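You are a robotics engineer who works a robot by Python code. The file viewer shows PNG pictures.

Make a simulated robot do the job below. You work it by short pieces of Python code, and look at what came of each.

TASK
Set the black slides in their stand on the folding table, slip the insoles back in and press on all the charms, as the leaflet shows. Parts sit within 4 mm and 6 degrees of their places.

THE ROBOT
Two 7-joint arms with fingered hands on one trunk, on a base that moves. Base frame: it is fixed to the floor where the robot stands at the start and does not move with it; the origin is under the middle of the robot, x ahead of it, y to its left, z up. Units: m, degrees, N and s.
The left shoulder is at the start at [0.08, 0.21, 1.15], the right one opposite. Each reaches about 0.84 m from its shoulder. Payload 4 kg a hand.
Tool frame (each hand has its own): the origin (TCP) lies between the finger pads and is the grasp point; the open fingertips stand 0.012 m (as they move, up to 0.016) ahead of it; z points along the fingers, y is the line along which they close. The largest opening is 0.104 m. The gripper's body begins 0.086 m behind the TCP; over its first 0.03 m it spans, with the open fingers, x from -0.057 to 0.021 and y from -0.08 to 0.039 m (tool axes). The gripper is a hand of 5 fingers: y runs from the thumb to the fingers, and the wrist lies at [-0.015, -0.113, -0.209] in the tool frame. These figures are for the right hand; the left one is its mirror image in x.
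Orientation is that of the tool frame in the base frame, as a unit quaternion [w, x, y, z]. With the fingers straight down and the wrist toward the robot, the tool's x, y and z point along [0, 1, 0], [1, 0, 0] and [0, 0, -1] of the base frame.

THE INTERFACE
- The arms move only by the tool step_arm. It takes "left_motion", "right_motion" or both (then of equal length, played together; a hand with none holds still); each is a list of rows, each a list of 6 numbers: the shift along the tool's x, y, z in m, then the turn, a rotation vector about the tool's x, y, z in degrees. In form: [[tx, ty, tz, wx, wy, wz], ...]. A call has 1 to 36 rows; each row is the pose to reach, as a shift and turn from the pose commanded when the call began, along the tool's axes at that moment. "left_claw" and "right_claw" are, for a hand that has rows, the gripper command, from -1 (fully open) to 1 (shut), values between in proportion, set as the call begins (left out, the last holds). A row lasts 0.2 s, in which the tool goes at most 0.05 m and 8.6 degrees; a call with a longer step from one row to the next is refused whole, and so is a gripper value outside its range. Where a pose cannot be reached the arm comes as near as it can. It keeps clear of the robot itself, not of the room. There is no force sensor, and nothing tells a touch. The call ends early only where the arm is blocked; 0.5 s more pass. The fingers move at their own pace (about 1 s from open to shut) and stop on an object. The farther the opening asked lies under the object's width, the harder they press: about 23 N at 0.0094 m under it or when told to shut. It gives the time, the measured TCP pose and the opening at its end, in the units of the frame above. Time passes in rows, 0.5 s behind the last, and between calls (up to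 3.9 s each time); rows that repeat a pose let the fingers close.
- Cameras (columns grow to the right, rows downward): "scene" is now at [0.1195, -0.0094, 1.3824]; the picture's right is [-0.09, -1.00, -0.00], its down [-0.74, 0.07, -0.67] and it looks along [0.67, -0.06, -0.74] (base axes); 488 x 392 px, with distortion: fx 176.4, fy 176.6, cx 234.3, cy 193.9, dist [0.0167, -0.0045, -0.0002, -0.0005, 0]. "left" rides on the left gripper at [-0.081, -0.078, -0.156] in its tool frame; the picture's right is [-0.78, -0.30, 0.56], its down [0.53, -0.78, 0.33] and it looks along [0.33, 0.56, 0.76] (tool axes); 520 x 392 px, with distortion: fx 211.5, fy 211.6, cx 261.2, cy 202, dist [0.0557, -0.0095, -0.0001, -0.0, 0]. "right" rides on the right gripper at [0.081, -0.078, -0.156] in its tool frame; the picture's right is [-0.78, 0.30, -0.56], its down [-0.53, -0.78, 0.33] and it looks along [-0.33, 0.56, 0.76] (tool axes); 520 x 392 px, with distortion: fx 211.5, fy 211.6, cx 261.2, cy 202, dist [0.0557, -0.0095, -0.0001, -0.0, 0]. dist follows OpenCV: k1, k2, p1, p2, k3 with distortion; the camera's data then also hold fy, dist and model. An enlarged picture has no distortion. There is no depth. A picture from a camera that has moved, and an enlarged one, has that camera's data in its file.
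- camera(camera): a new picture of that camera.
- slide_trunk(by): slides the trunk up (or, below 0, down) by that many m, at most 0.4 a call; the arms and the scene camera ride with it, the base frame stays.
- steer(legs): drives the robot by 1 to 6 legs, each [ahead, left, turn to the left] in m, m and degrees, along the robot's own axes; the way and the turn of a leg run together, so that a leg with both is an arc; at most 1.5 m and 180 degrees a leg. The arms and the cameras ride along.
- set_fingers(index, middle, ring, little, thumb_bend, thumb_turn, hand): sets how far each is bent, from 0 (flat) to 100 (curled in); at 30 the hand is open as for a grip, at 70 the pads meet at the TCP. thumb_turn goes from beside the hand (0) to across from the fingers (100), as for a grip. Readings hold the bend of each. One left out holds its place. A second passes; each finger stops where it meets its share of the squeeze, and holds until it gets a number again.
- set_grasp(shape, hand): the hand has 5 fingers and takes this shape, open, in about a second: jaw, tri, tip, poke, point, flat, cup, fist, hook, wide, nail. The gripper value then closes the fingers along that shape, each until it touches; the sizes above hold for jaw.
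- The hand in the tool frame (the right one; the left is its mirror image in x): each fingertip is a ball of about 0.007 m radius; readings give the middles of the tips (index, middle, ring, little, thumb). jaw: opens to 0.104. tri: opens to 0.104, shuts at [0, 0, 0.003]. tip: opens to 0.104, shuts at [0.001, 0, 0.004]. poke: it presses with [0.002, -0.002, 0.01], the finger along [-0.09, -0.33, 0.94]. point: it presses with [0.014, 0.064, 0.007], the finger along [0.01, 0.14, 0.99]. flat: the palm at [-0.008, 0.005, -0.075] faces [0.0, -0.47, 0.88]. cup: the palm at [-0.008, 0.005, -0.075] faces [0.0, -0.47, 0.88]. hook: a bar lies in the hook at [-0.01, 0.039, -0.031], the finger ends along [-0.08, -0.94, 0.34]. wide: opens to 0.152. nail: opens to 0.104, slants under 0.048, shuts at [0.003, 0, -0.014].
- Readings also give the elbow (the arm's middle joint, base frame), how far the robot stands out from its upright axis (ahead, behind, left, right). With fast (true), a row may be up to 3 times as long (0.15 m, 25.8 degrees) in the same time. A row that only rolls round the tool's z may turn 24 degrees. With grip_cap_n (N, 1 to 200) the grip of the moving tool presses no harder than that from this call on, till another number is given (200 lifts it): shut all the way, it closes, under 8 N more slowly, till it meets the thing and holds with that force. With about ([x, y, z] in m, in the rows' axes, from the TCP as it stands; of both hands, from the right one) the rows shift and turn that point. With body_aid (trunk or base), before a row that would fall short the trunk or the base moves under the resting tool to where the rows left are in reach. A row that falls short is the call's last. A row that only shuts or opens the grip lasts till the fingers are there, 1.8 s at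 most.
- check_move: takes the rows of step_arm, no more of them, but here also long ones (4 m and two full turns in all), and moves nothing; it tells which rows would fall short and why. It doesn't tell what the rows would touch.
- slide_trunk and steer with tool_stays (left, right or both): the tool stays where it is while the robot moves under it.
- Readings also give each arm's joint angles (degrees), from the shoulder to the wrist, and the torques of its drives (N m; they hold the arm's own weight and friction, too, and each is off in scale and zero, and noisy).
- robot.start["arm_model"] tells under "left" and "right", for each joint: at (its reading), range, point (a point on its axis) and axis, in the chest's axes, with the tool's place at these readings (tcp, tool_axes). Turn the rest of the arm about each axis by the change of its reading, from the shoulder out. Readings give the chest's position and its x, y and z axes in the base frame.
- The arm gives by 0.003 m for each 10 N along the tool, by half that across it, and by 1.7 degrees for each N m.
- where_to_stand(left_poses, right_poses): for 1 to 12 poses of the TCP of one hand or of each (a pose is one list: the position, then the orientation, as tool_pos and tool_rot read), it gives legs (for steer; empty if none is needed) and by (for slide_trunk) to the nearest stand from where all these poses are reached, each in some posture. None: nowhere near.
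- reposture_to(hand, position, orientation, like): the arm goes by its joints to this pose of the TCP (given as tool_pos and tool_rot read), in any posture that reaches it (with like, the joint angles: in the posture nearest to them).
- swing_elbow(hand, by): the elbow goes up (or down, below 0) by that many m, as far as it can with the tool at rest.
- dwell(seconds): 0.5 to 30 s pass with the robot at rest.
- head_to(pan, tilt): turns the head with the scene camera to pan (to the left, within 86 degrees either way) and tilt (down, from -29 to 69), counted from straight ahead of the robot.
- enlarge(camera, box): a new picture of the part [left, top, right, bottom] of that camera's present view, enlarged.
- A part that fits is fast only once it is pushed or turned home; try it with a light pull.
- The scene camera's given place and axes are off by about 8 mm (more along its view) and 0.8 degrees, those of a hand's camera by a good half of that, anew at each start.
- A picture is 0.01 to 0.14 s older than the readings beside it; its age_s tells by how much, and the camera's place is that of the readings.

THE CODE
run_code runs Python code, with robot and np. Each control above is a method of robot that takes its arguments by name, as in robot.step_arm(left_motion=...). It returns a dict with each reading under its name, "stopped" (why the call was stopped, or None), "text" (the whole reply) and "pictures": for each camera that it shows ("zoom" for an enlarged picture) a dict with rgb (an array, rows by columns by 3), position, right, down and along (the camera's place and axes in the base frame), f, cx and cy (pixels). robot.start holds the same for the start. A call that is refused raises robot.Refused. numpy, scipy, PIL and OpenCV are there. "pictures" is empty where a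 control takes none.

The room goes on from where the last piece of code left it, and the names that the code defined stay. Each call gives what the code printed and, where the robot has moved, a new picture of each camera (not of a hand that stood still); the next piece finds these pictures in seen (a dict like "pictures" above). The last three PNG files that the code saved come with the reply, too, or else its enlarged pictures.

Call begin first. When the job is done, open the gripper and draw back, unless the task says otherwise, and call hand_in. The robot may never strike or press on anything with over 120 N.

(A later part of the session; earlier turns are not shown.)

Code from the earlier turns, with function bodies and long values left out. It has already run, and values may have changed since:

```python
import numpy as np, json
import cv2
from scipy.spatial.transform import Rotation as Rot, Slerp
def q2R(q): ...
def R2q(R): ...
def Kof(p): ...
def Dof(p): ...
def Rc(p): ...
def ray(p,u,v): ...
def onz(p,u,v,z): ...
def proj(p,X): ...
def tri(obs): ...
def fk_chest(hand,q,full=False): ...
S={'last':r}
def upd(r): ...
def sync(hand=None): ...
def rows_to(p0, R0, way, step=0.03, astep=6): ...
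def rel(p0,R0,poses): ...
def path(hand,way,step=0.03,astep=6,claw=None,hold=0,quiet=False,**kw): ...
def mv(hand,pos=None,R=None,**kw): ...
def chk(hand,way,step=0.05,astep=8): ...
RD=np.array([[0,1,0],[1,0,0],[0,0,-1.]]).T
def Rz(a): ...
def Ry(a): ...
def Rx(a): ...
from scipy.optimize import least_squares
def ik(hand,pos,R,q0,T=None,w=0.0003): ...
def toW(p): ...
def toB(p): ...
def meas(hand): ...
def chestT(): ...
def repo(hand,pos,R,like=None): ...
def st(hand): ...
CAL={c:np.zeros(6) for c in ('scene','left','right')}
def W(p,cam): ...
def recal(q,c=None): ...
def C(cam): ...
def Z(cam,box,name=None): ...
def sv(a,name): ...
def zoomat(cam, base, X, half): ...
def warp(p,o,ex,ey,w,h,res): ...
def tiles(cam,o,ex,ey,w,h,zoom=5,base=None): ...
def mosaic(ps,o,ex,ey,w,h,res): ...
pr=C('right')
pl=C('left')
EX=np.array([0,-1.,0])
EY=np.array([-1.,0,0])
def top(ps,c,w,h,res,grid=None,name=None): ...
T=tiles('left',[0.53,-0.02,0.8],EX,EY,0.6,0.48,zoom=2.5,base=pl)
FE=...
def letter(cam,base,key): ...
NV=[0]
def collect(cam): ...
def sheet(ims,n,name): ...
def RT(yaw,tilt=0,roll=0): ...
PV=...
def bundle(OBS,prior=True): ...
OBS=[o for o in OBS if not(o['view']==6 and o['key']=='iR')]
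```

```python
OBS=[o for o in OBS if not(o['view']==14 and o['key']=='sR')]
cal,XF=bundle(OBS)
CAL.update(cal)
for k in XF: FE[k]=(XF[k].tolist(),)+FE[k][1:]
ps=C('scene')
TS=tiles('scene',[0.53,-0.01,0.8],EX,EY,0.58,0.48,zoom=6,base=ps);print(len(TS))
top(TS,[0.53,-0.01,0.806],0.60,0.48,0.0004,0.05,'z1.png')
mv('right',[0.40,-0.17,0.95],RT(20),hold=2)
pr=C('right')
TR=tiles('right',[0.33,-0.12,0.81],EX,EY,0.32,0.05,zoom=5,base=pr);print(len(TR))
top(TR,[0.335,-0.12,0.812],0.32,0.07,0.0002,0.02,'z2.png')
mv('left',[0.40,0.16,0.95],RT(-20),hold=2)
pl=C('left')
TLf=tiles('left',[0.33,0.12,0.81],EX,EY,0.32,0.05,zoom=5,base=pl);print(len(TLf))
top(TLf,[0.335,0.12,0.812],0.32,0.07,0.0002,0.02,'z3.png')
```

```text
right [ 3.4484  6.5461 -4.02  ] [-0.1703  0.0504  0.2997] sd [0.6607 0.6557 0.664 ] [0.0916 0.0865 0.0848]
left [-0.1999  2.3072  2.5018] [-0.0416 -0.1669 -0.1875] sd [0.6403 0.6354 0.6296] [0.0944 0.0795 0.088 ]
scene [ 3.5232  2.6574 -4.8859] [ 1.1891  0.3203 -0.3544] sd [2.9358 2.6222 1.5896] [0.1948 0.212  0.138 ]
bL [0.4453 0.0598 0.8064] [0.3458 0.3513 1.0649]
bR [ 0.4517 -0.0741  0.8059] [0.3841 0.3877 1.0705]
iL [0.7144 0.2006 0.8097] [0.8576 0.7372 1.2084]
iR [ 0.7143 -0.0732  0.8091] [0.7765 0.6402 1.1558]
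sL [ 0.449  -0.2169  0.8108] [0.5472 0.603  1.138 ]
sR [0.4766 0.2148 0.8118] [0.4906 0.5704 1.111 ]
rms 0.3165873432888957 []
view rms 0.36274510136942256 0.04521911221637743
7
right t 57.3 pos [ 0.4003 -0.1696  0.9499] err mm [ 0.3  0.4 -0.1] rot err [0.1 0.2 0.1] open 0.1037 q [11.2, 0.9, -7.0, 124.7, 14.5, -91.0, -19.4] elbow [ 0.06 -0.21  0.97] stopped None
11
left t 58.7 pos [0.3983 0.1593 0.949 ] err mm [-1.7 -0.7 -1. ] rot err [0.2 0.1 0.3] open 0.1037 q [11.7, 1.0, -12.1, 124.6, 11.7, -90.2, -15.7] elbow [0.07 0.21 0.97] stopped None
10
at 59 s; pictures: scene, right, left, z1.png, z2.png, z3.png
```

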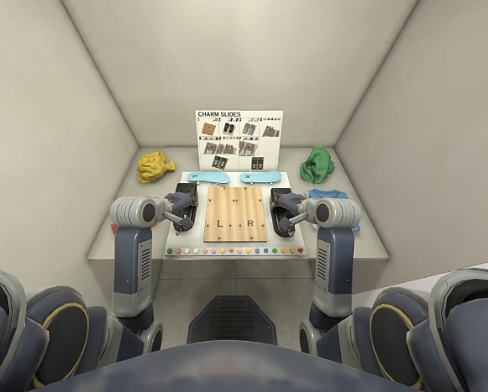

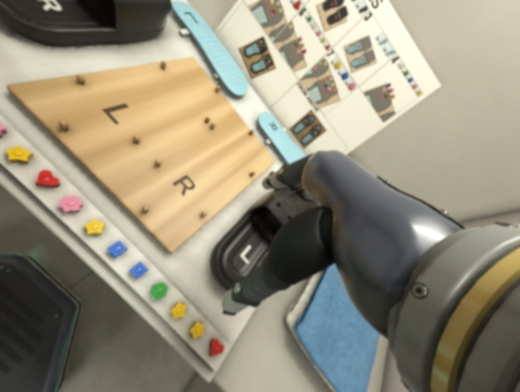

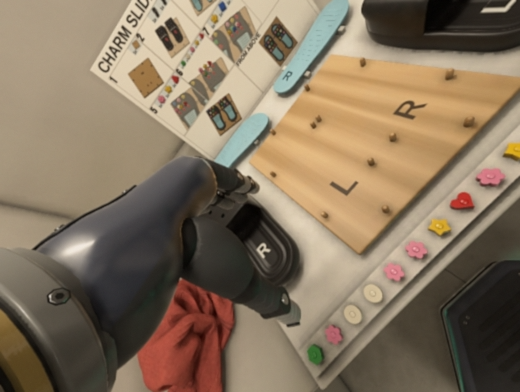

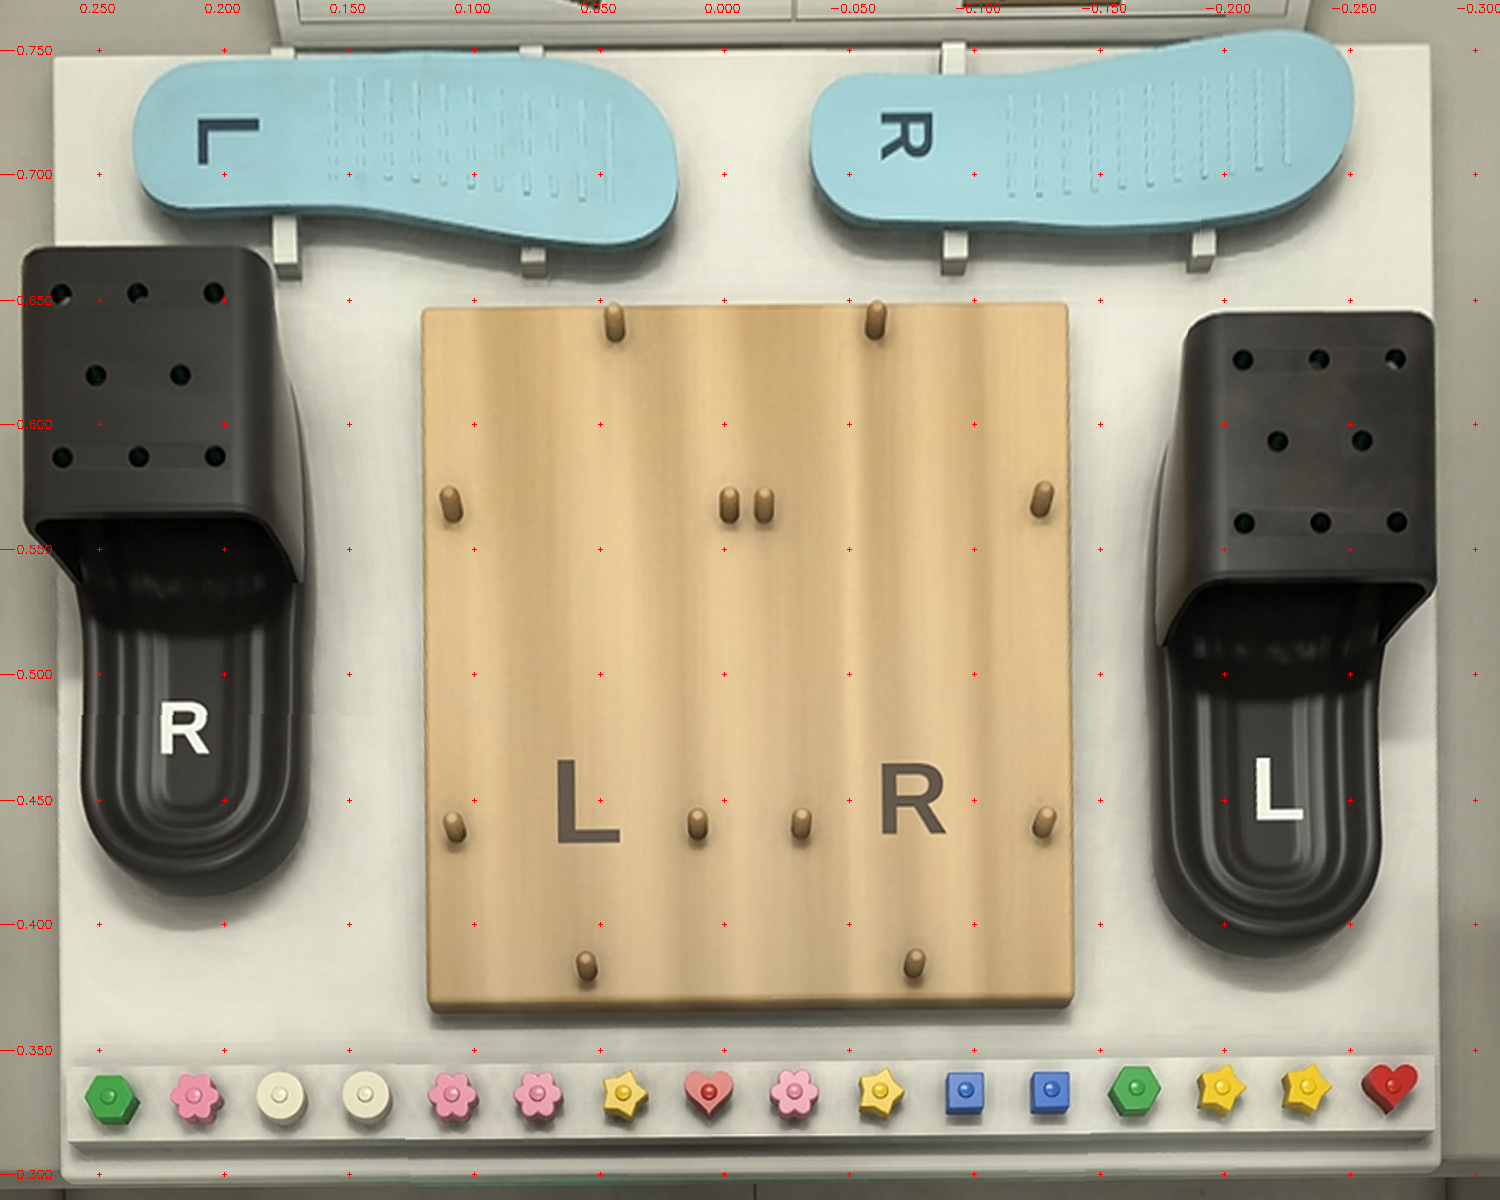

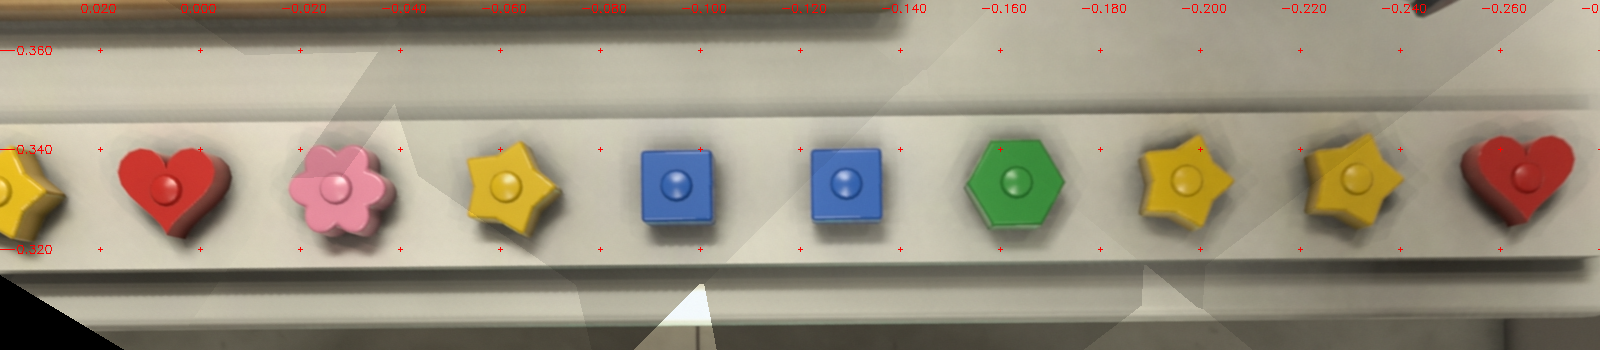

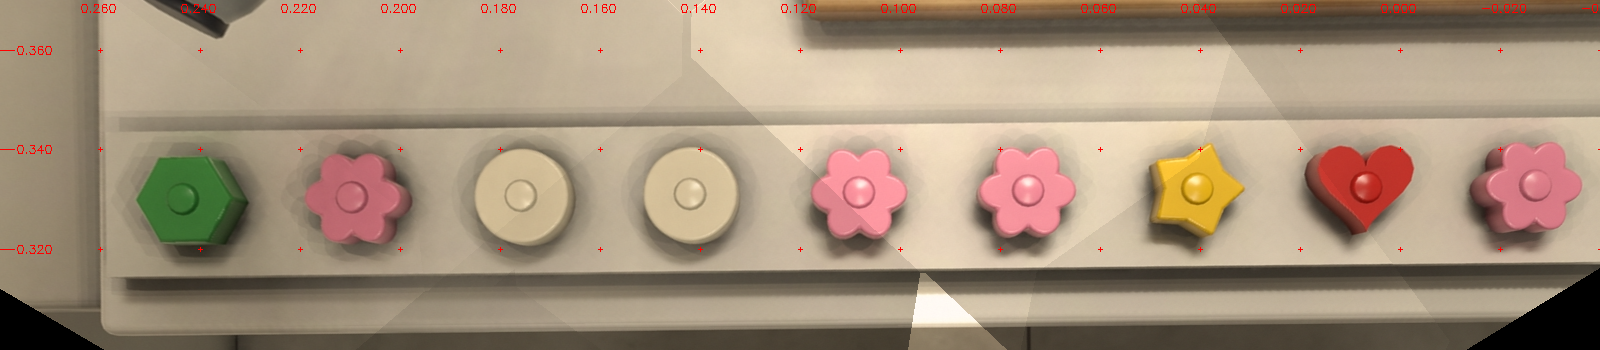

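```python
def vcam(ps,X,size,n=700,up=(0,0,1.),asp=1.0):
    # upright perspective view centred on X, size metres wide
    p=recal(ps[0]);d=np.array(X)-p['position'];d/=np.linalg.norm(d)
    ex=np.cross(d,up);ex/=np.linalg.norm(ex);ey=np.cross(d,ex)
    return np.array(X,float),ex,ey,size,size*asp,size/n
def shot(cam,X,size,n=700,asp=0.75,name=None,base=None,up=(0,0,1.),zoom=None):
    base=C(cam) if base is None else base
    a=vcam([base],X,size,n,up,asp)
    d=np.linalg.norm(np.array(X)-base['position'])
    zoom=np.clip(n/(size/d*base['f']),1,6) if zoom is None else zoom
    T=tiles(cam,*a[:5],zoom=zoom,base=base)
    im=mosaic(T,*a)
    V=dict(position=base['position'],right=a[1],down=a[2],along=np.cross(a[1],a[2]),f=d/a[5],cx=im.shape[1]/2-.5,cy=im.shape[0]/2-.5,rgb=im,T=T)
    if name: sv(gam(im),name)
    return V
def gam(im,g=0.65): return (255*(im/255.)**g).astype(np.uint8)
V1=shot('right',[0.53,0.21,0.82],0.3,1200,0.5,'z1.png')
V2=shot('left',[0.51,-0.22,0.82],0.3,1200,0.5,'z2.png')
```

```text
at 59 s; pictures: z1.png, z2.png
```

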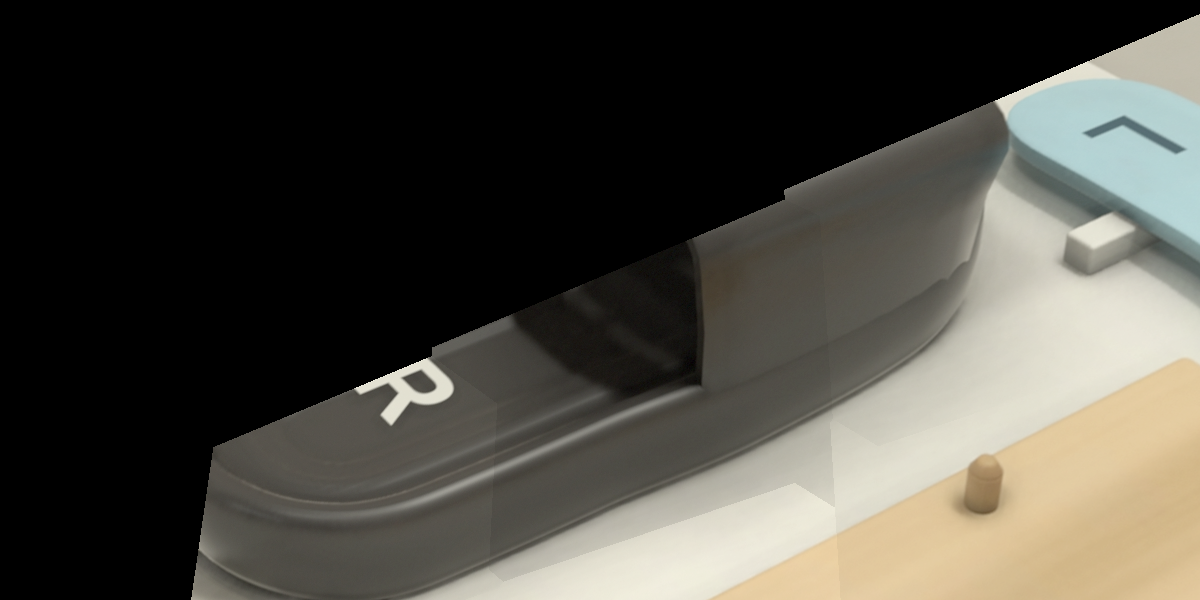

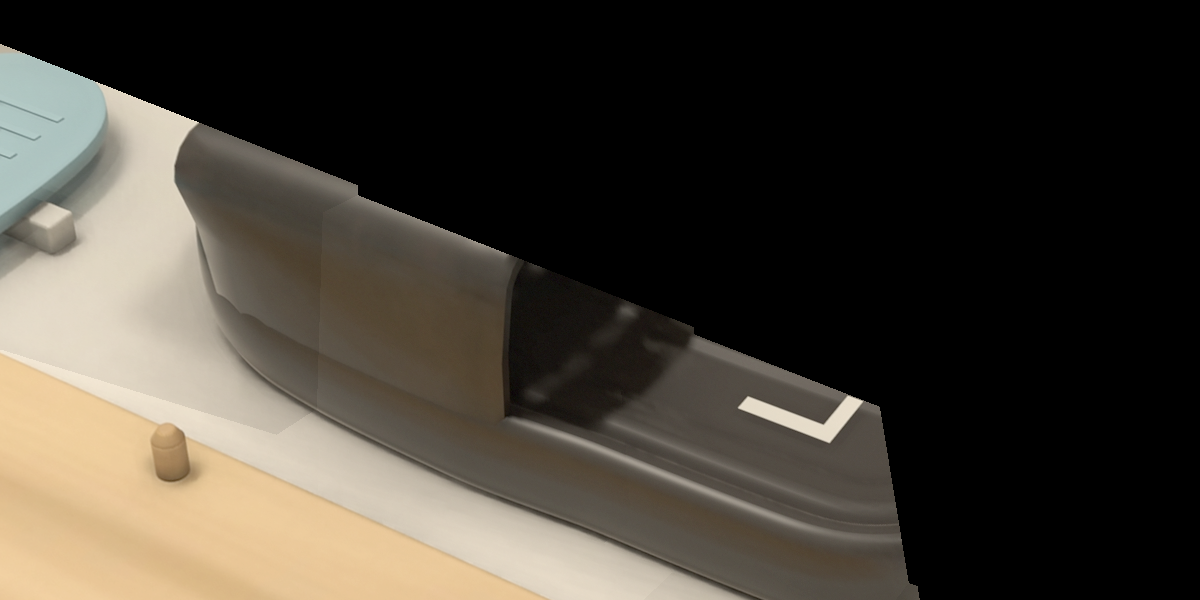

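```python
CO={'right':np.array([0.081,-0.078,-0.156]),'left':np.array([-0.081,-0.078,-0.156])}
def camto(hand,cpos,R,**kw): return mv(hand,np.array(cpos)-R@CO[hand],R,hold=2,**kw)
camto('right',[0.48,-0.217,1.12],RT(0))
camto('left',[0.50,0.215,1.12],RT(0))
TA=tiles('right',[0.52,-0.217,0.83],EX,EY,0.13,0.3,zoom=3)
TB=tiles('left',[0.54,0.215,0.83],EX,EY,0.13,0.3,zoom=3)
ims=[top(TA,[0.52,-0.217,0.86],0.14,0.3,0.00025,0.02),top(TS,[0.52,-0.217,0.86],0.14,0.3,0.00025,0.02)]
sv(gam(np.hstack(ims)),'z1.png')
ims=[top(TB,[0.54,0.215,0.86],0.14,0.3,0.00025,0.02),top(TS,[0.54,0.215,0.86],0.14,0.3,0.00025,0.02)]
sv(gam(np.hstack(ims)),'z2.png')
```

```text
right t 60.8 pos [ 0.5562 -0.298   0.9633] err mm [-1.8 -0.  -0.7] rot err [-0.2  0.   0.1] open 0.1037 q [18.3, 29.8, -2.6, 91.9, 10.6, -85.6, -13.0] elbow [ 0.2  -0.25  1.  ] stopped None
left t 63.5 pos [0.5783 0.2954 0.964 ] err mm [ 0.3 -0.6 -0. ] rot err [-0.1  0.3 -0.1] open 0.1037 q [17.5, 33.0, -4.2, 87.4, 10.5, -84.2, -11.0] elbow [0.22 0.26 1.01] stopped None
at 64 s; pictures: scene, right, left, z1.png, z2.png
```

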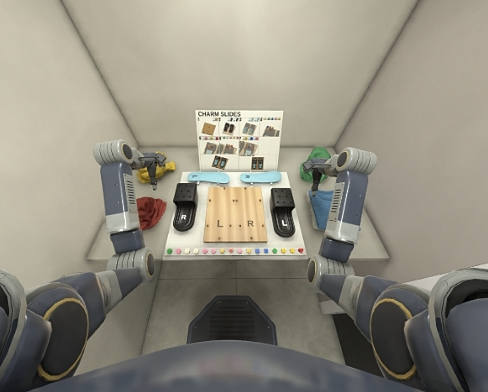

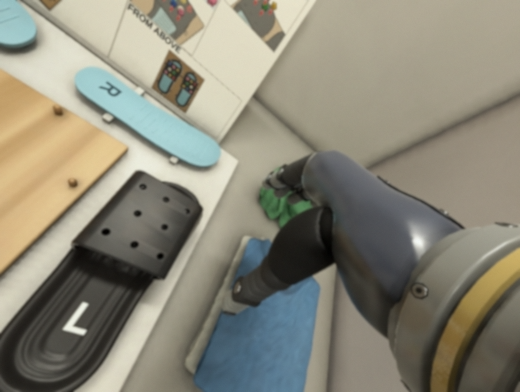

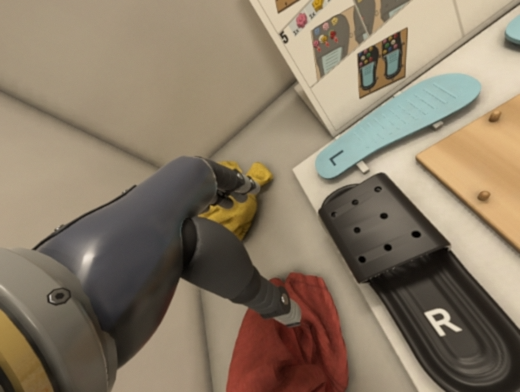

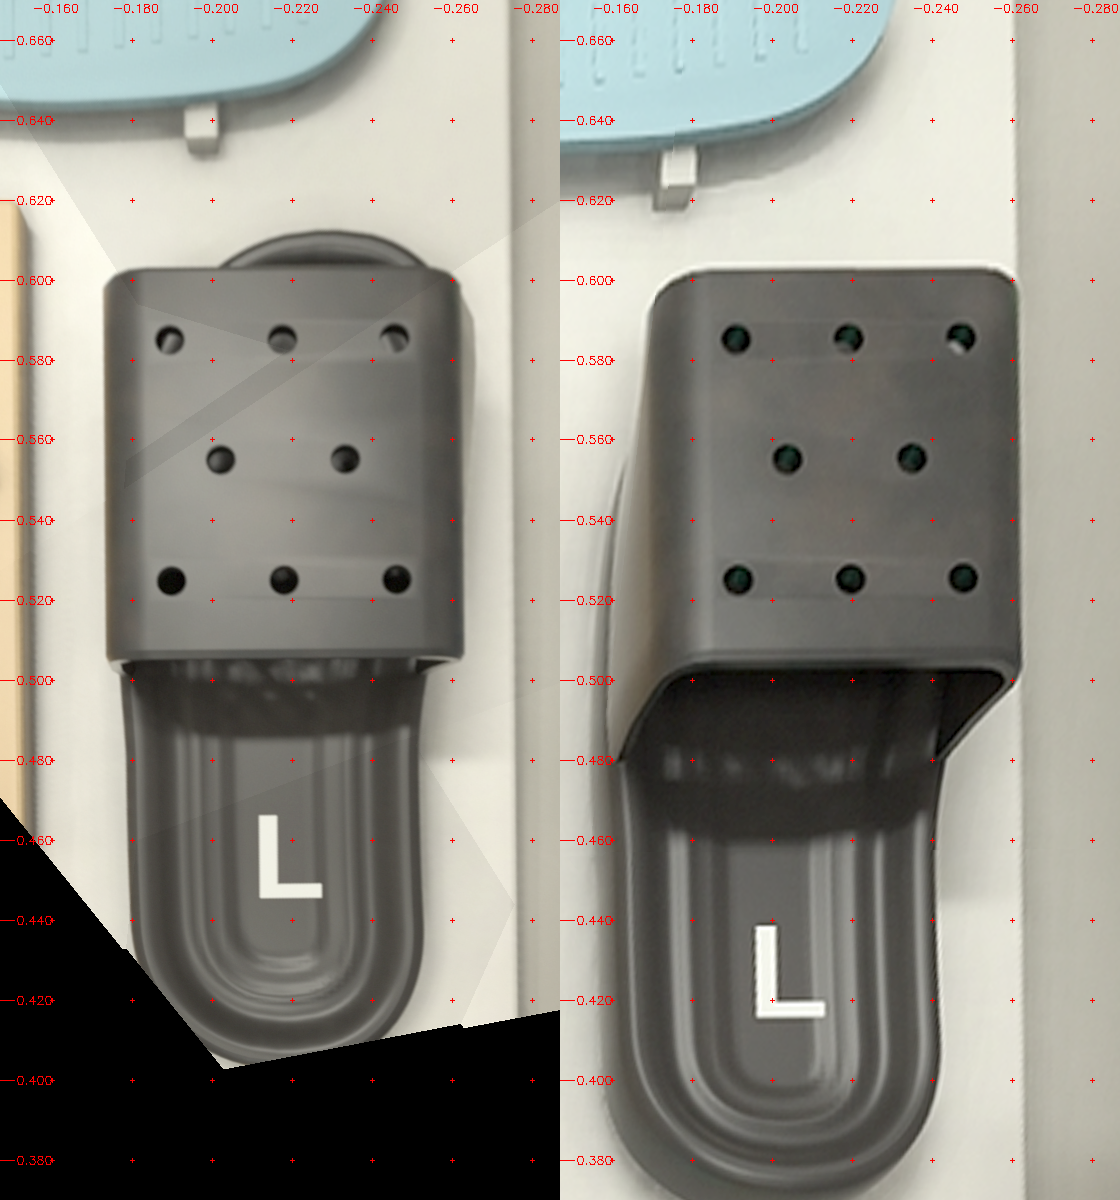

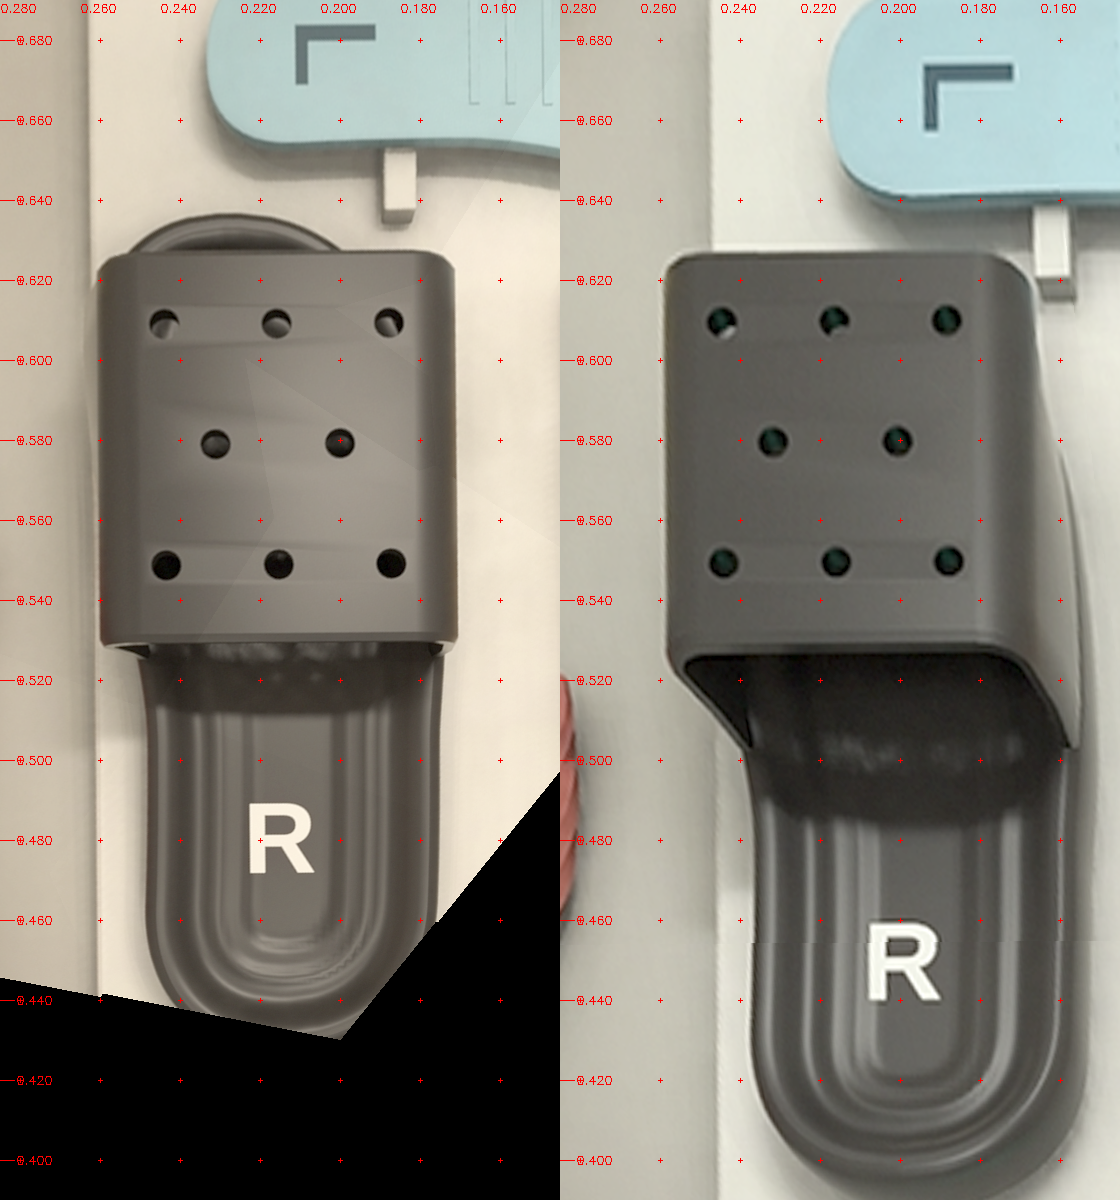

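```python
camto('right',[0.43,-0.04,1.12],RT(15))
TC=tiles('right',[0.51,-0.01,0.806],EX,EY,0.28,0.3,zoom=3.5)
top(TC,[0.51,-0.01,0.806],0.30,0.31,0.0002,0.02,'z1.png')
collect('right')
```

```text
right t 65.6 pos [ 0.527  -0.0971  0.9626] err mm [ 0.7  1.  -1.4] rot err [-0.1  0.1 -0.3] open 0.1037 q [-0.8, 25.3, -13.2, 99.5, 5.6, -87.0, 1.5] elbow [ 0.19 -0.21  0.99] stopped None
right 22 [('bL', [0.4447, 0.0603], 322), ('bR', [0.451, -0.0736], 414), ('iL', [0.7137, 0.2014], 166), ('iR', [0.7137, -0.0723], 209), ('sL', [0.4484, -0.2165], 187)]
at 66 s; pictures: scene, right, z1.png
```

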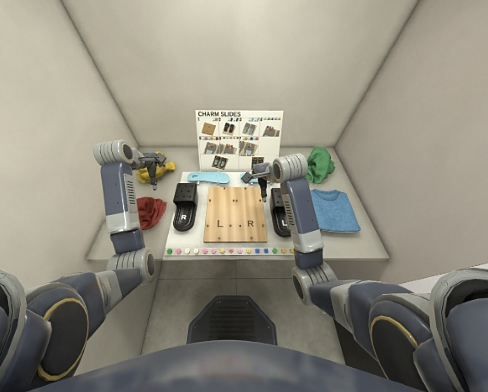

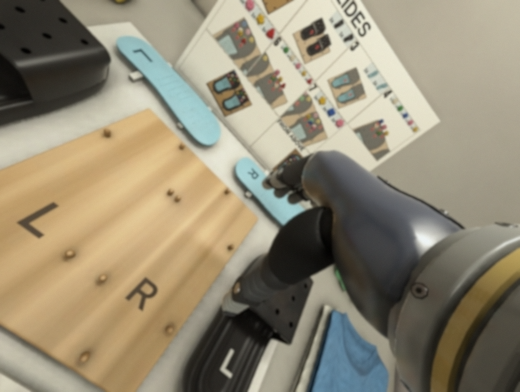

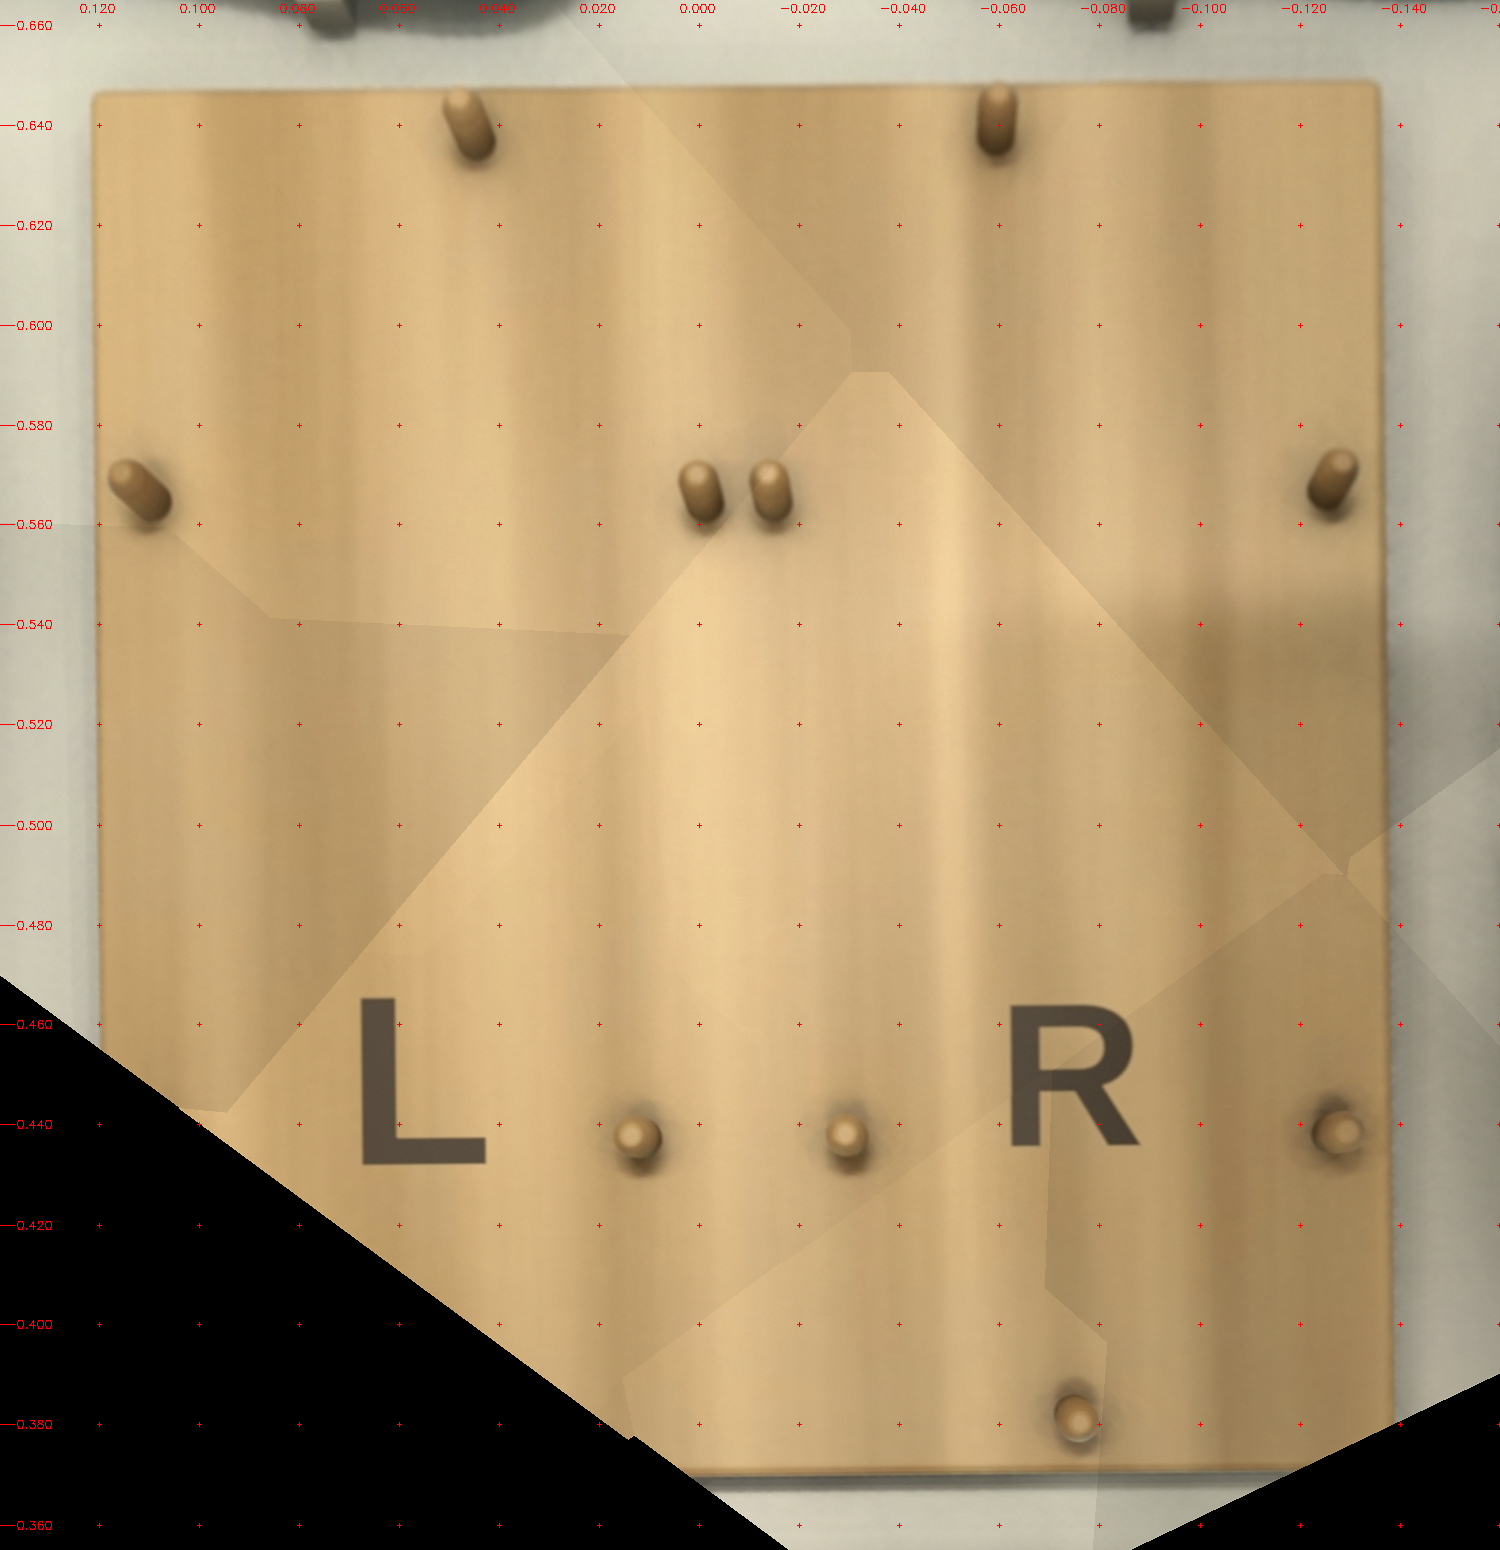

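```python
px=np.array([(476,141),(996,136),(152,502),(705,502),(773,501),(1327,493),(641,1138),(849,1137),(1332,1132),(1075,1415)],float)
PEG=np.c_[0.665-(px[:,1]+.5)*2e-4+0.0006,0.14-(px[:,0]+.5)*2e-4-0.0005]
lf=np.array([(327,316),(541,314),(198,473),(429,473),(457,473),(686,467),(416,757),(503,756),(710,754),(608,886)],float)
Hm,_=cv2.findHomography(lf,PEG)
ap=lambda a: cv2.perspectiveTransform(np.array(a,float)[None],Hm)[0]
print(np.round((ap(lf)-PEG)*1000,1).T);print(PEG);print(ap([(210,761),(328,888)]))
HL=ap([(247,438),(306,437),(364,436),(276,503),(341,502),(253,570),(312,569),(371,569)])
HR=ap([(517,435),(575,434),(634,433),(547,500),(612,499),(525,566),(585,566),(643,565)])
print(HL,HL.mean(0));print(HR,HR.mean(0))
def circfit(ps,X,r0,res=0.0001,search=0.003,sign=1):
    # dark disc (sign=1) of radius about r0 near X on the plane z=X[2]
    w=2*(r0+search)+0.004
    im=mosaic(ps,np.array(X,float),EX,EY,w,w,res);g=np.log(cv2.GaussianBlur(im.astype(np.float32).mean(2),(0,0),1.2)+8)
    gx=cv2.Sobel(g,cv2.CV_32F,1,0);gy=cv2.Sobel(g,cv2.CV_32F,0,1);n=g.shape[0];best=(-1,)
    th=np.linspace(0,2*np.pi,72,endpoint=False)
    def sc(cx,cy,r):
        u=(cx[...,None]+r*np.cos(th)).astype(np.float32).reshape(-1,72);v=(cy[...,None]+r*np.sin(th)).astype(np.float32).reshape(-1,72)
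        d=sign*(cv2.remap(gx,u,v,1)*np.cos(th)+cv2.remap(gy,u,v,1)*np.sin(th))
        return (np.sign(d)*np.sqrt(np.abs(d))).mean(1)
    k=np.arange(-search/res,search/res+1);cx,cy=np.meshgrid(n/2-.5+k,n/2-.5+k)
    for r in r0/res+np.arange(-3,4):
        s=sc(cx,cy,r);i=s.argmax()
        if s[i]>best[0]: best=(s[i],cx.ravel()[i],cy.ravel()[i],r)
    s,a,b,r=best
    return np.array(X)+EX*((a+.5)*res-w/2)+EY*((b+.5)*res-w/2),r*res,s
HP=np.array([(0.03,0.028),(0.03,0),(0.03,-0.028),(0,0.0155),(0,-0.0155),(-0.03,0.028),(-0.03,0),(-0.03,-0.028)])
def holes(ps,c,yaw=0.45,idx=range(8),search=0.003):
    out=[]
    for i in idx:
        X=np.array(c)+Rz(yaw)@np.r_[HP[i],0];P,r,s=circfit(ps,X,0.0035,search=search);out.append(np.r_[P,r,s])
    return np.array(out)
def rigid(A,B):
    a,b=A-A.mean(0),B-B.mean(0);ang=np.arctan2((a[:,0]*b[:,1]-a[:,1]*b[:,0]).sum(),(a*b).sum());R=Rz(np.degrees(ang))[:2,:2]
    sc=(b*(a@R.T)).sum()/(a*a).sum()
    return B.mean(0)-R@A.mean(0),np.degrees(ang),sc
for T,c in [(TA,[0.555,-0.218,0.8615]),(TS,[0.555,-0.218,0.8615]),(TB,[0.579,0.2157,0.8615]),(TS,[0.579,0.2157,0.8615])]:
    h=holes(T,c);print(rigid(HP,h[:,:2]),h[:,3].mean(),h[:,4].min())
print(h)
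print(rigid(HP,HL),rigid(HP,HR))
```

```text
[[ 0.3 -0.  -0.  -0.3 -0.5  0.3  0.3  0.4 -0.1 -0.3]
 [-0.  -0.3  0.2 -0.1  0.   0.4 -0.3  0.4 -0.3  0.1]]
[[ 0.6373  0.0442]
 [ 0.6383 -0.0598]
 [ 0.5651  0.109 ]
 [ 0.5651 -0.0016]
 [ 0.5653 -0.0152]
 [ 0.5669 -0.126 ]
 [ 0.4379  0.0112]
 [ 0.4381 -0.0304]
 [ 0.4391 -0.127 ]
 [ 0.3825 -0.0756]]
[[0.4368 0.1075]
 [0.3819 0.0545]]
[[0.581  0.0851]
 [0.5814 0.0567]
 [0.5818 0.0287]
 [0.5513 0.0723]
 [0.5517 0.0411]
 [0.5211 0.0843]
 [0.5215 0.0562]
 [0.5214 0.0281]] [0.5514 0.0566]
[[ 0.5821 -0.0451]
 [ 0.5825 -0.0731]
 [ 0.5829 -0.1016]
 [ 0.5524 -0.0577]
 [ 0.5527 -0.0889]
 [ 0.5225 -0.0454]
 [ 0.5224 -0.074 ]
 [ 0.5228 -0.1017]] [ 0.5525 -0.0734]
(array([ 0.5545, -0.2178]), np.float64(0.43527205365570265), np.float64(0.9958776711924981)) 0.0033375 0.7633247021989382
(array([ 0.5542, -0.2189]), np.float64(0.48158170456120425), np.float64(1.0030379161131033)) 0.0033625 0.9283473548083556
(array([0.5785, 0.2156]), np.float64(0.48980718594524536), np.float64(0.9965729769481181)) 0.0035 0.8839967252308841
(array([0.5784, 0.2157]), np.float64(0.4589982142164563), np.float64(1.0032398569170318)) 0.0033625 0.956749384582761
[[0.6085 0.2441 0.8615 0.0033 1.0184]
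 [0.6084 0.2158 0.8615 0.0034 0.9567]
 [0.6087 0.1878 0.8615 0.0034 1.2365]
 [0.5783 0.2311 0.8615 0.0034 1.1655]
 [0.5784 0.2001 0.8615 0.0033 1.2298]
 [0.5481 0.2435 0.8615 0.0033 1.251 ]
 [0.5483 0.2154 0.8615 0.0034 1.3481]
 [0.5486 0.1874 0.8615 0.0034 1.3661]]
(array([0.5514, 0.0566]), np.float64(0.5648759734429233), np.float64(1.0032389536465325)) (array([ 0.5525, -0.0734]), np.float64(0.47967597237979115), np.float64(1.0021919931439545))
at 66 s; pictures: none, as the robot has not moved
```

```python
SL0=np.array([0.5544,-0.2180,0.8605]);SR0=np.array([0.5785,0.2156,0.8605])
RG=RT(90.45)
gL=np.array([0.530,-0.2182,0.838])
chk('right',[(gL+[0,0,0.1],RG),(gL,RG),(gL+[0,0,0.06],RG),(gL+[0,0.275,0.06],RG),(gL+[0,0.275,0.01],RG)])
mv('right',gL+[0,0,0.10],RG)
mv('right',gL+[0,0,0.045],RG,hold=2)
print(S['last']['right_fingertips'])
V=shot('scene',[0.53,-0.218,0.87],0.26,900,0.9,'z1.png')
```

```text
every row is in reach
right fingertips at the last pose, as now bent (base frame): [[0.732, 0.097, 0.845], [0.748, 0.101, 0.844], [0.765, 0.104, 0.848], [0.78, 0.104, 0.867], [0.755, -0.017, 0.846]]
right t 68.5 pos [ 0.53   -0.2193  0.937 ] err mm [-0.  -1.1 -1. ] rot err [ 0.3 -0.1 -0. ] open 0.1037 q [21.7, 45.2, -12.2, 62.1, 48.2, -109.3, -88.4] elbow [ 0.26 -0.29  1.04] stopped None
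right t 69.4 pos [ 0.5305 -0.2177  0.8829] err mm [ 0.5  0.5 -0.1] rot err [ 0.2 -0.  -0.3] open 0.1037 q [21.7, 42.1, -13.2, 56.3, 46.4, -102.4, -94.2] elbow [ 0.25 -0.28  1.03] stopped None
[[0.0057, 0.058, 0.0034], [-0.0111, 0.059, 0.0038], [-0.0281, 0.0593, 0.0003], [-0.0436, 0.0563, -0.0194], [0.0003, -0.0593, 0.0012]]
at 70 s; pictures: scene, right, z1.png
```

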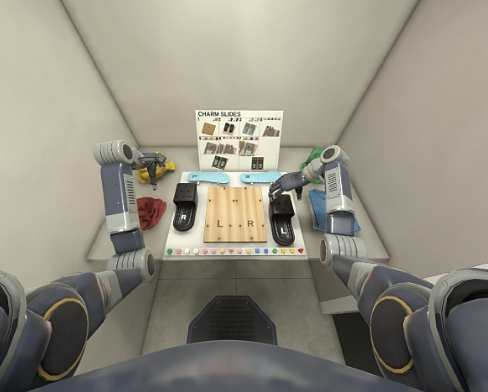

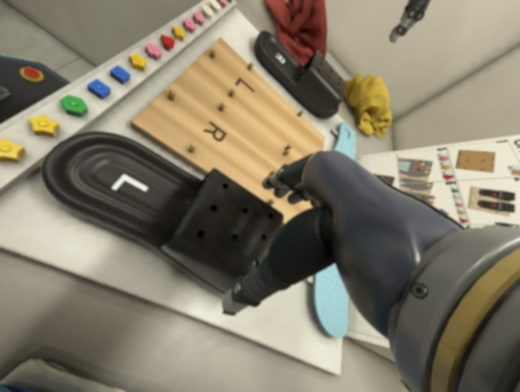

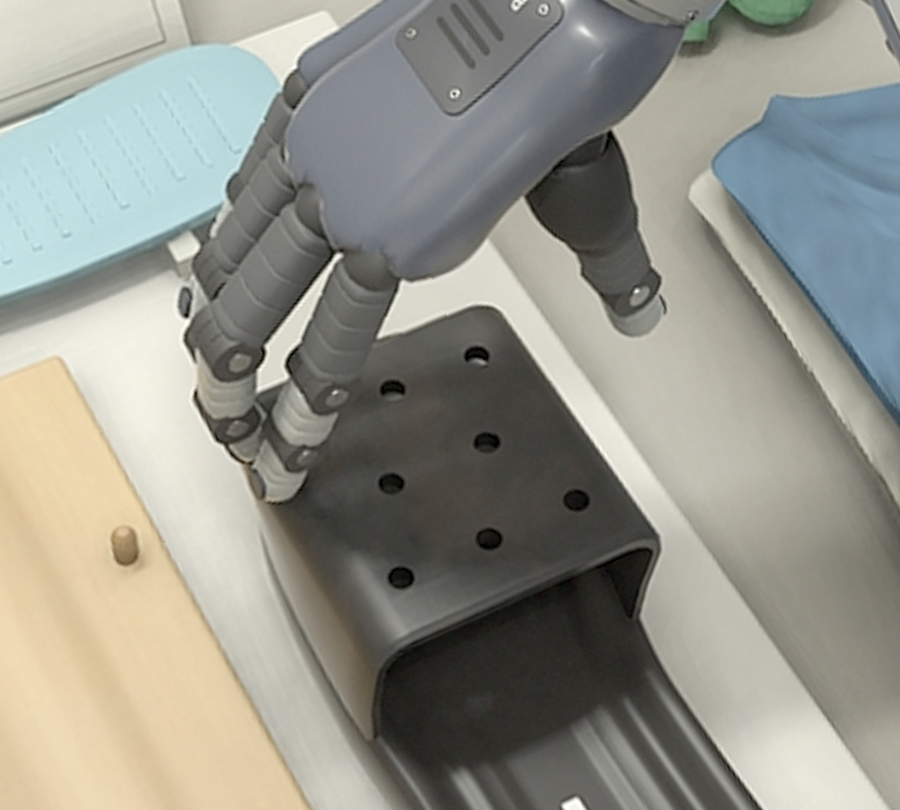

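```python
def tips(hand):
    p,R=meas(hand);return p+np.array(S['last'][hand+'_fingertips'])@R.T
def mark(V,P,r=None,col=(255,0,0),im=None):
    im=gam(V['rgb']) if im is None else im
    for X in np.atleast_2d(P):
        u,v=proj(V,X)[0];d=(X-V['position'])@V['along']
        if r: cv2.circle(im,(int(u*16),int(v*16)),int(16*r/d*V['f']),col,1,cv2.LINE_AA,4)
        cv2.drawMarker(im,(int(round(u)),int(round(v))),col,0,7,1)
    return im
mv('right',gL,RG,step=0.01,hold=2)
V=shot('scene',[0.53,-0.218,0.85],0.2,800,0.9);sv(mark(V,tips('right'),0.007),'z1.png')
V=shot('right',[0.53,-0.218,0.85],0.2,800,0.9);sv(mark(V,tips('right'),0.007),'z2.png')
```

```text
right t 71.5 pos [ 0.53   -0.2163  0.8381] err mm [0.  1.9 0.1] rot err [ 0.2 -0.  -0.3] open 0.1029 q [21.3, 40.8, -13.5, 49.9, 45.6, -96.5, -99.1] elbow [ 0.25 -0.28  1.03] stopped None
at 71 s; pictures: scene, right, z1.png, z2.png
```

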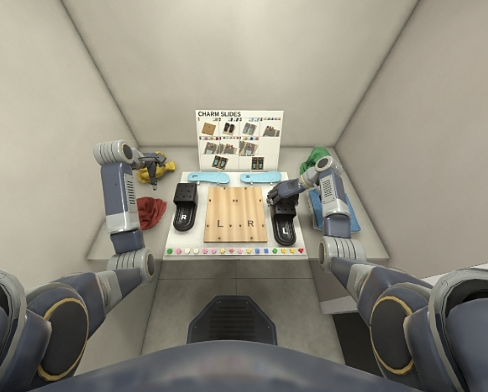

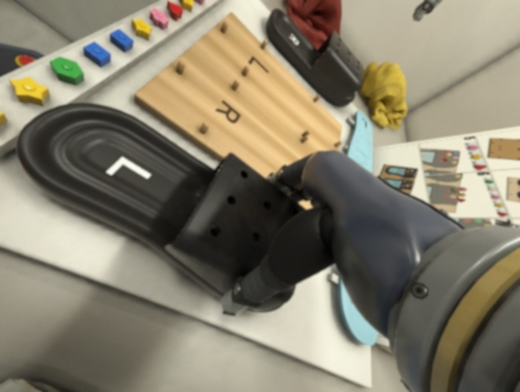

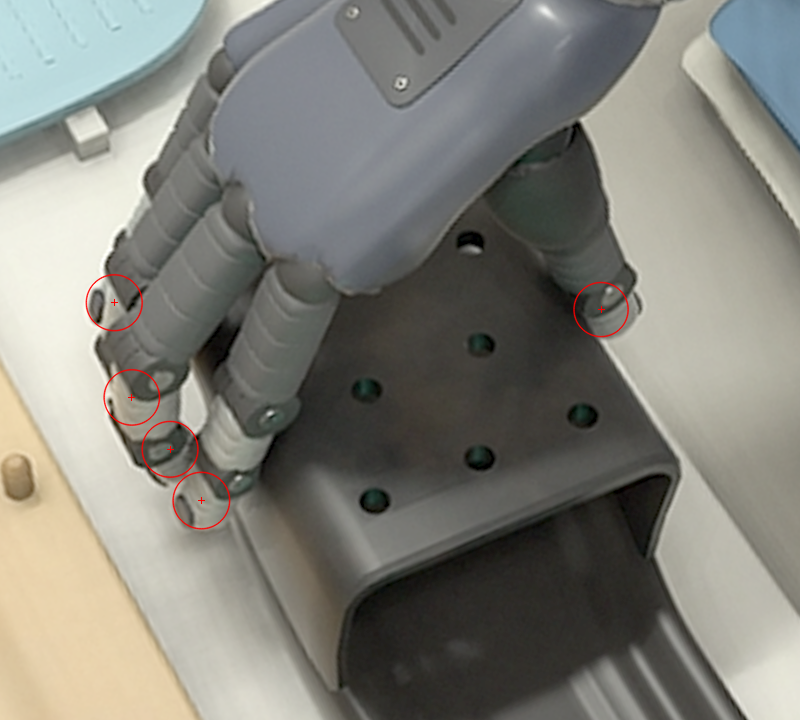

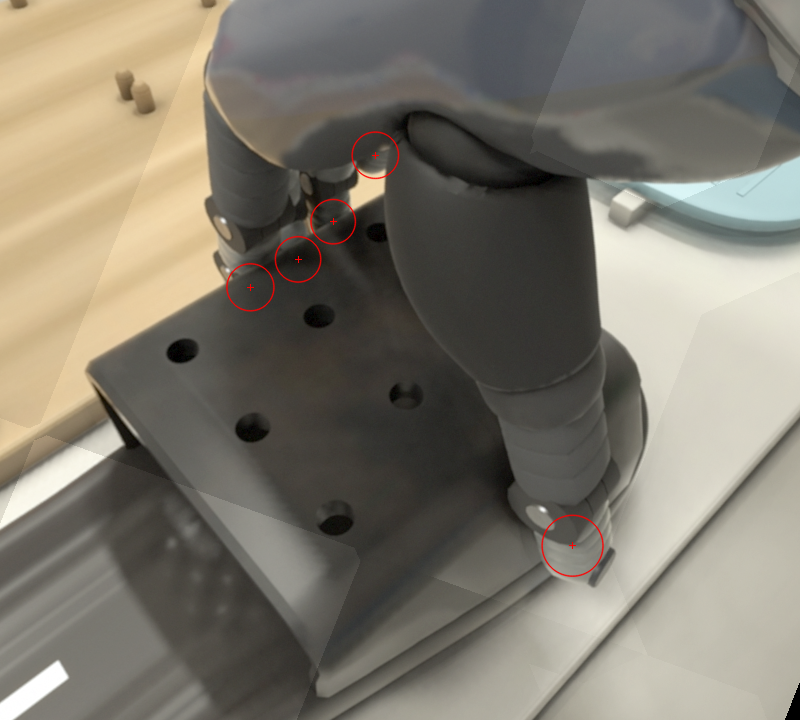

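```python
def grip(hand,claw,cap=None,n=6):
    kw={} if cap is None else {'grip_cap_n':cap}
    r=upd(robot.step_arm(**{hand+'_motion':[[0]*6]*n,hand+'_claw':float(claw)},**kw));st(hand);print('  bend',r[hand+'_bend'],'tips',r[hand+'_fingertips']);return r
def holepose(cam,c,R=np.eye(3),idx=(3,4,5,6,7),search=0.005,name=None,zoom=3.5):
    # 6-dof pose of a strap from its holes in one view
    c=np.array(c,float);T=tiles(cam,c,EX,EY,0.075,0.08,zoom=zoom);obs=[];ok=[]
    for i in idx:
        X=c+R@np.r_[HP[i],0];P,r,s=circfit(T,X,0.0035,search=search);obs.append(P);ok.append(round(s,2))
    obs=np.array(obs);o=recal(T[0])['position'];A=np.c_[HP[list(idx)],np.zeros(len(idx))]
    def f(x,free):
        Rr=Rot.from_rotvec([x[4]*free,x[5]*free,x[3]]).as_matrix();X=x[:3]+A@Rr.T
        Y=o+(X-o)*((obs[:,2]-o[2])/(X[:,2]-o[2]))[:,None]
        return (Y-obs)[:,:2].ravel()*1000
    s0=least_squares(f,np.r_[c,0,0,0],args=(0,));s=least_squares(f,s0.x,args=(1,))
    print(cam,'level fit',s0.x[:3],'yaw %.2f'%np.degrees(s0.x[3]),'res %.2f'%np.abs(s0.fun).max(),'| free',s.x[:3],'yaw,roll,pitch',np.round(np.degrees(s.x[3:]),2),'res %.2f'%np.abs(s.fun).max(),ok)
    if name:
        im=gam(top(T,c,0.11,0.11,0.00016))
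        for P in obs: cv2.circle(im,(int((c[1]+.055-P[1])/.00016),int((c[0]+.055-P[0])/.00016)),22,(255,0,0),1)
        sv(im,name)
    return s.x[:3],Rot.from_rotvec([s.x[4],s.x[5],s.x[3]]).as_matrix(),s0.x[:4]
holepose('right',SL0)
grip('right',1,15,8)
holepose('right',SL0)
mv('right',gL+[0,0,0.02],RG,step=0.005,hold=2)
a=holepose('right',SL0+[0,0,0.02],name='z1.png')
holepose('scene',SL0+[0,0,0.02],zoom=6)
V=shot('scene',[0.51,-0.218,0.85],0.26,800,1.0,'z2.png')
```

```text
right level fit [ 0.5539 -0.2172  0.8616] yaw 1.46 res 5.65 | free [ 0.5565 -0.2102  0.8528] yaw,roll,pitch [14.67 23.03 13.23] res 2.36 [np.float64(0.18), np.float64(0.13), np.float64(0.21), np.float64(0.17), np.float64(0.28)]
right t 73.2 pos [ 0.5299 -0.2165  0.8386] err mm [-0.1  1.7  0.6] rot err [ 0.2 -0.  -0.3] open 0.0927 q [21.3, 40.8, -13.6, 50.0, 45.6, -96.6, -99.0] elbow [ 0.25 -0.28  1.03] stopped None
  bend [31.0, 36.0, 38.0, 39.0, 35.0, 98.0] tips [[0.006, 0.0557, 0.0038], [-0.0111, 0.0511, 0.0045], [-0.028, 0.0502, 0.0003], [-0.043, 0.0497, -0.0168], [-0.0006, -0.0559, 0.0024]]
right level fit [ 0.5541 -0.2185  0.8635] yaw 2.90 res 5.10 | free [ 0.5559 -0.2138  0.8568] yaw,roll,pitch [12.27 15.09 11.58] res 2.93 [np.float64(0.19), np.float64(0.12), np.float64(0.15), np.float64(0.13), np.float64(0.25)]
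right t 74.5 pos [ 0.5295 -0.2192  0.8578] err mm [-0.5 -1.  -0.2] rot err [ 0.1 -0.1 -0.1] open 0.0927 q [21.6, 41.0, -13.4, 53.5, 45.6, -99.3, -96.8] elbow [ 0.25 -0.28  1.03] stopped None
right level fit [ 0.5482 -0.2253  0.8906] yaw 0.60 res 5.66 | free [ 0.5488 -0.223   0.8863] yaw,roll,pitch [ 6.6   8.47 10.5 ] res 5.35 [np.float64(0.19), np.float64(0.12), np.float64(0.29), np.float64(0.11), np.float64(0.32)]
scene level fit [ 0.5585 -0.2185  0.8759] yaw 0.47 res 4.08 | free [ 0.5826 -0.2305  0.8463] yaw,roll,pitch [  3.59   1.73 -22.17] res 3.11 [np.float64(0.27), np.float64(0.15), np.float64(0.33), np.float64(0.11), np.float64(0.13)]
at 75 s; pictures: scene, right, z1.png, z2.png
```

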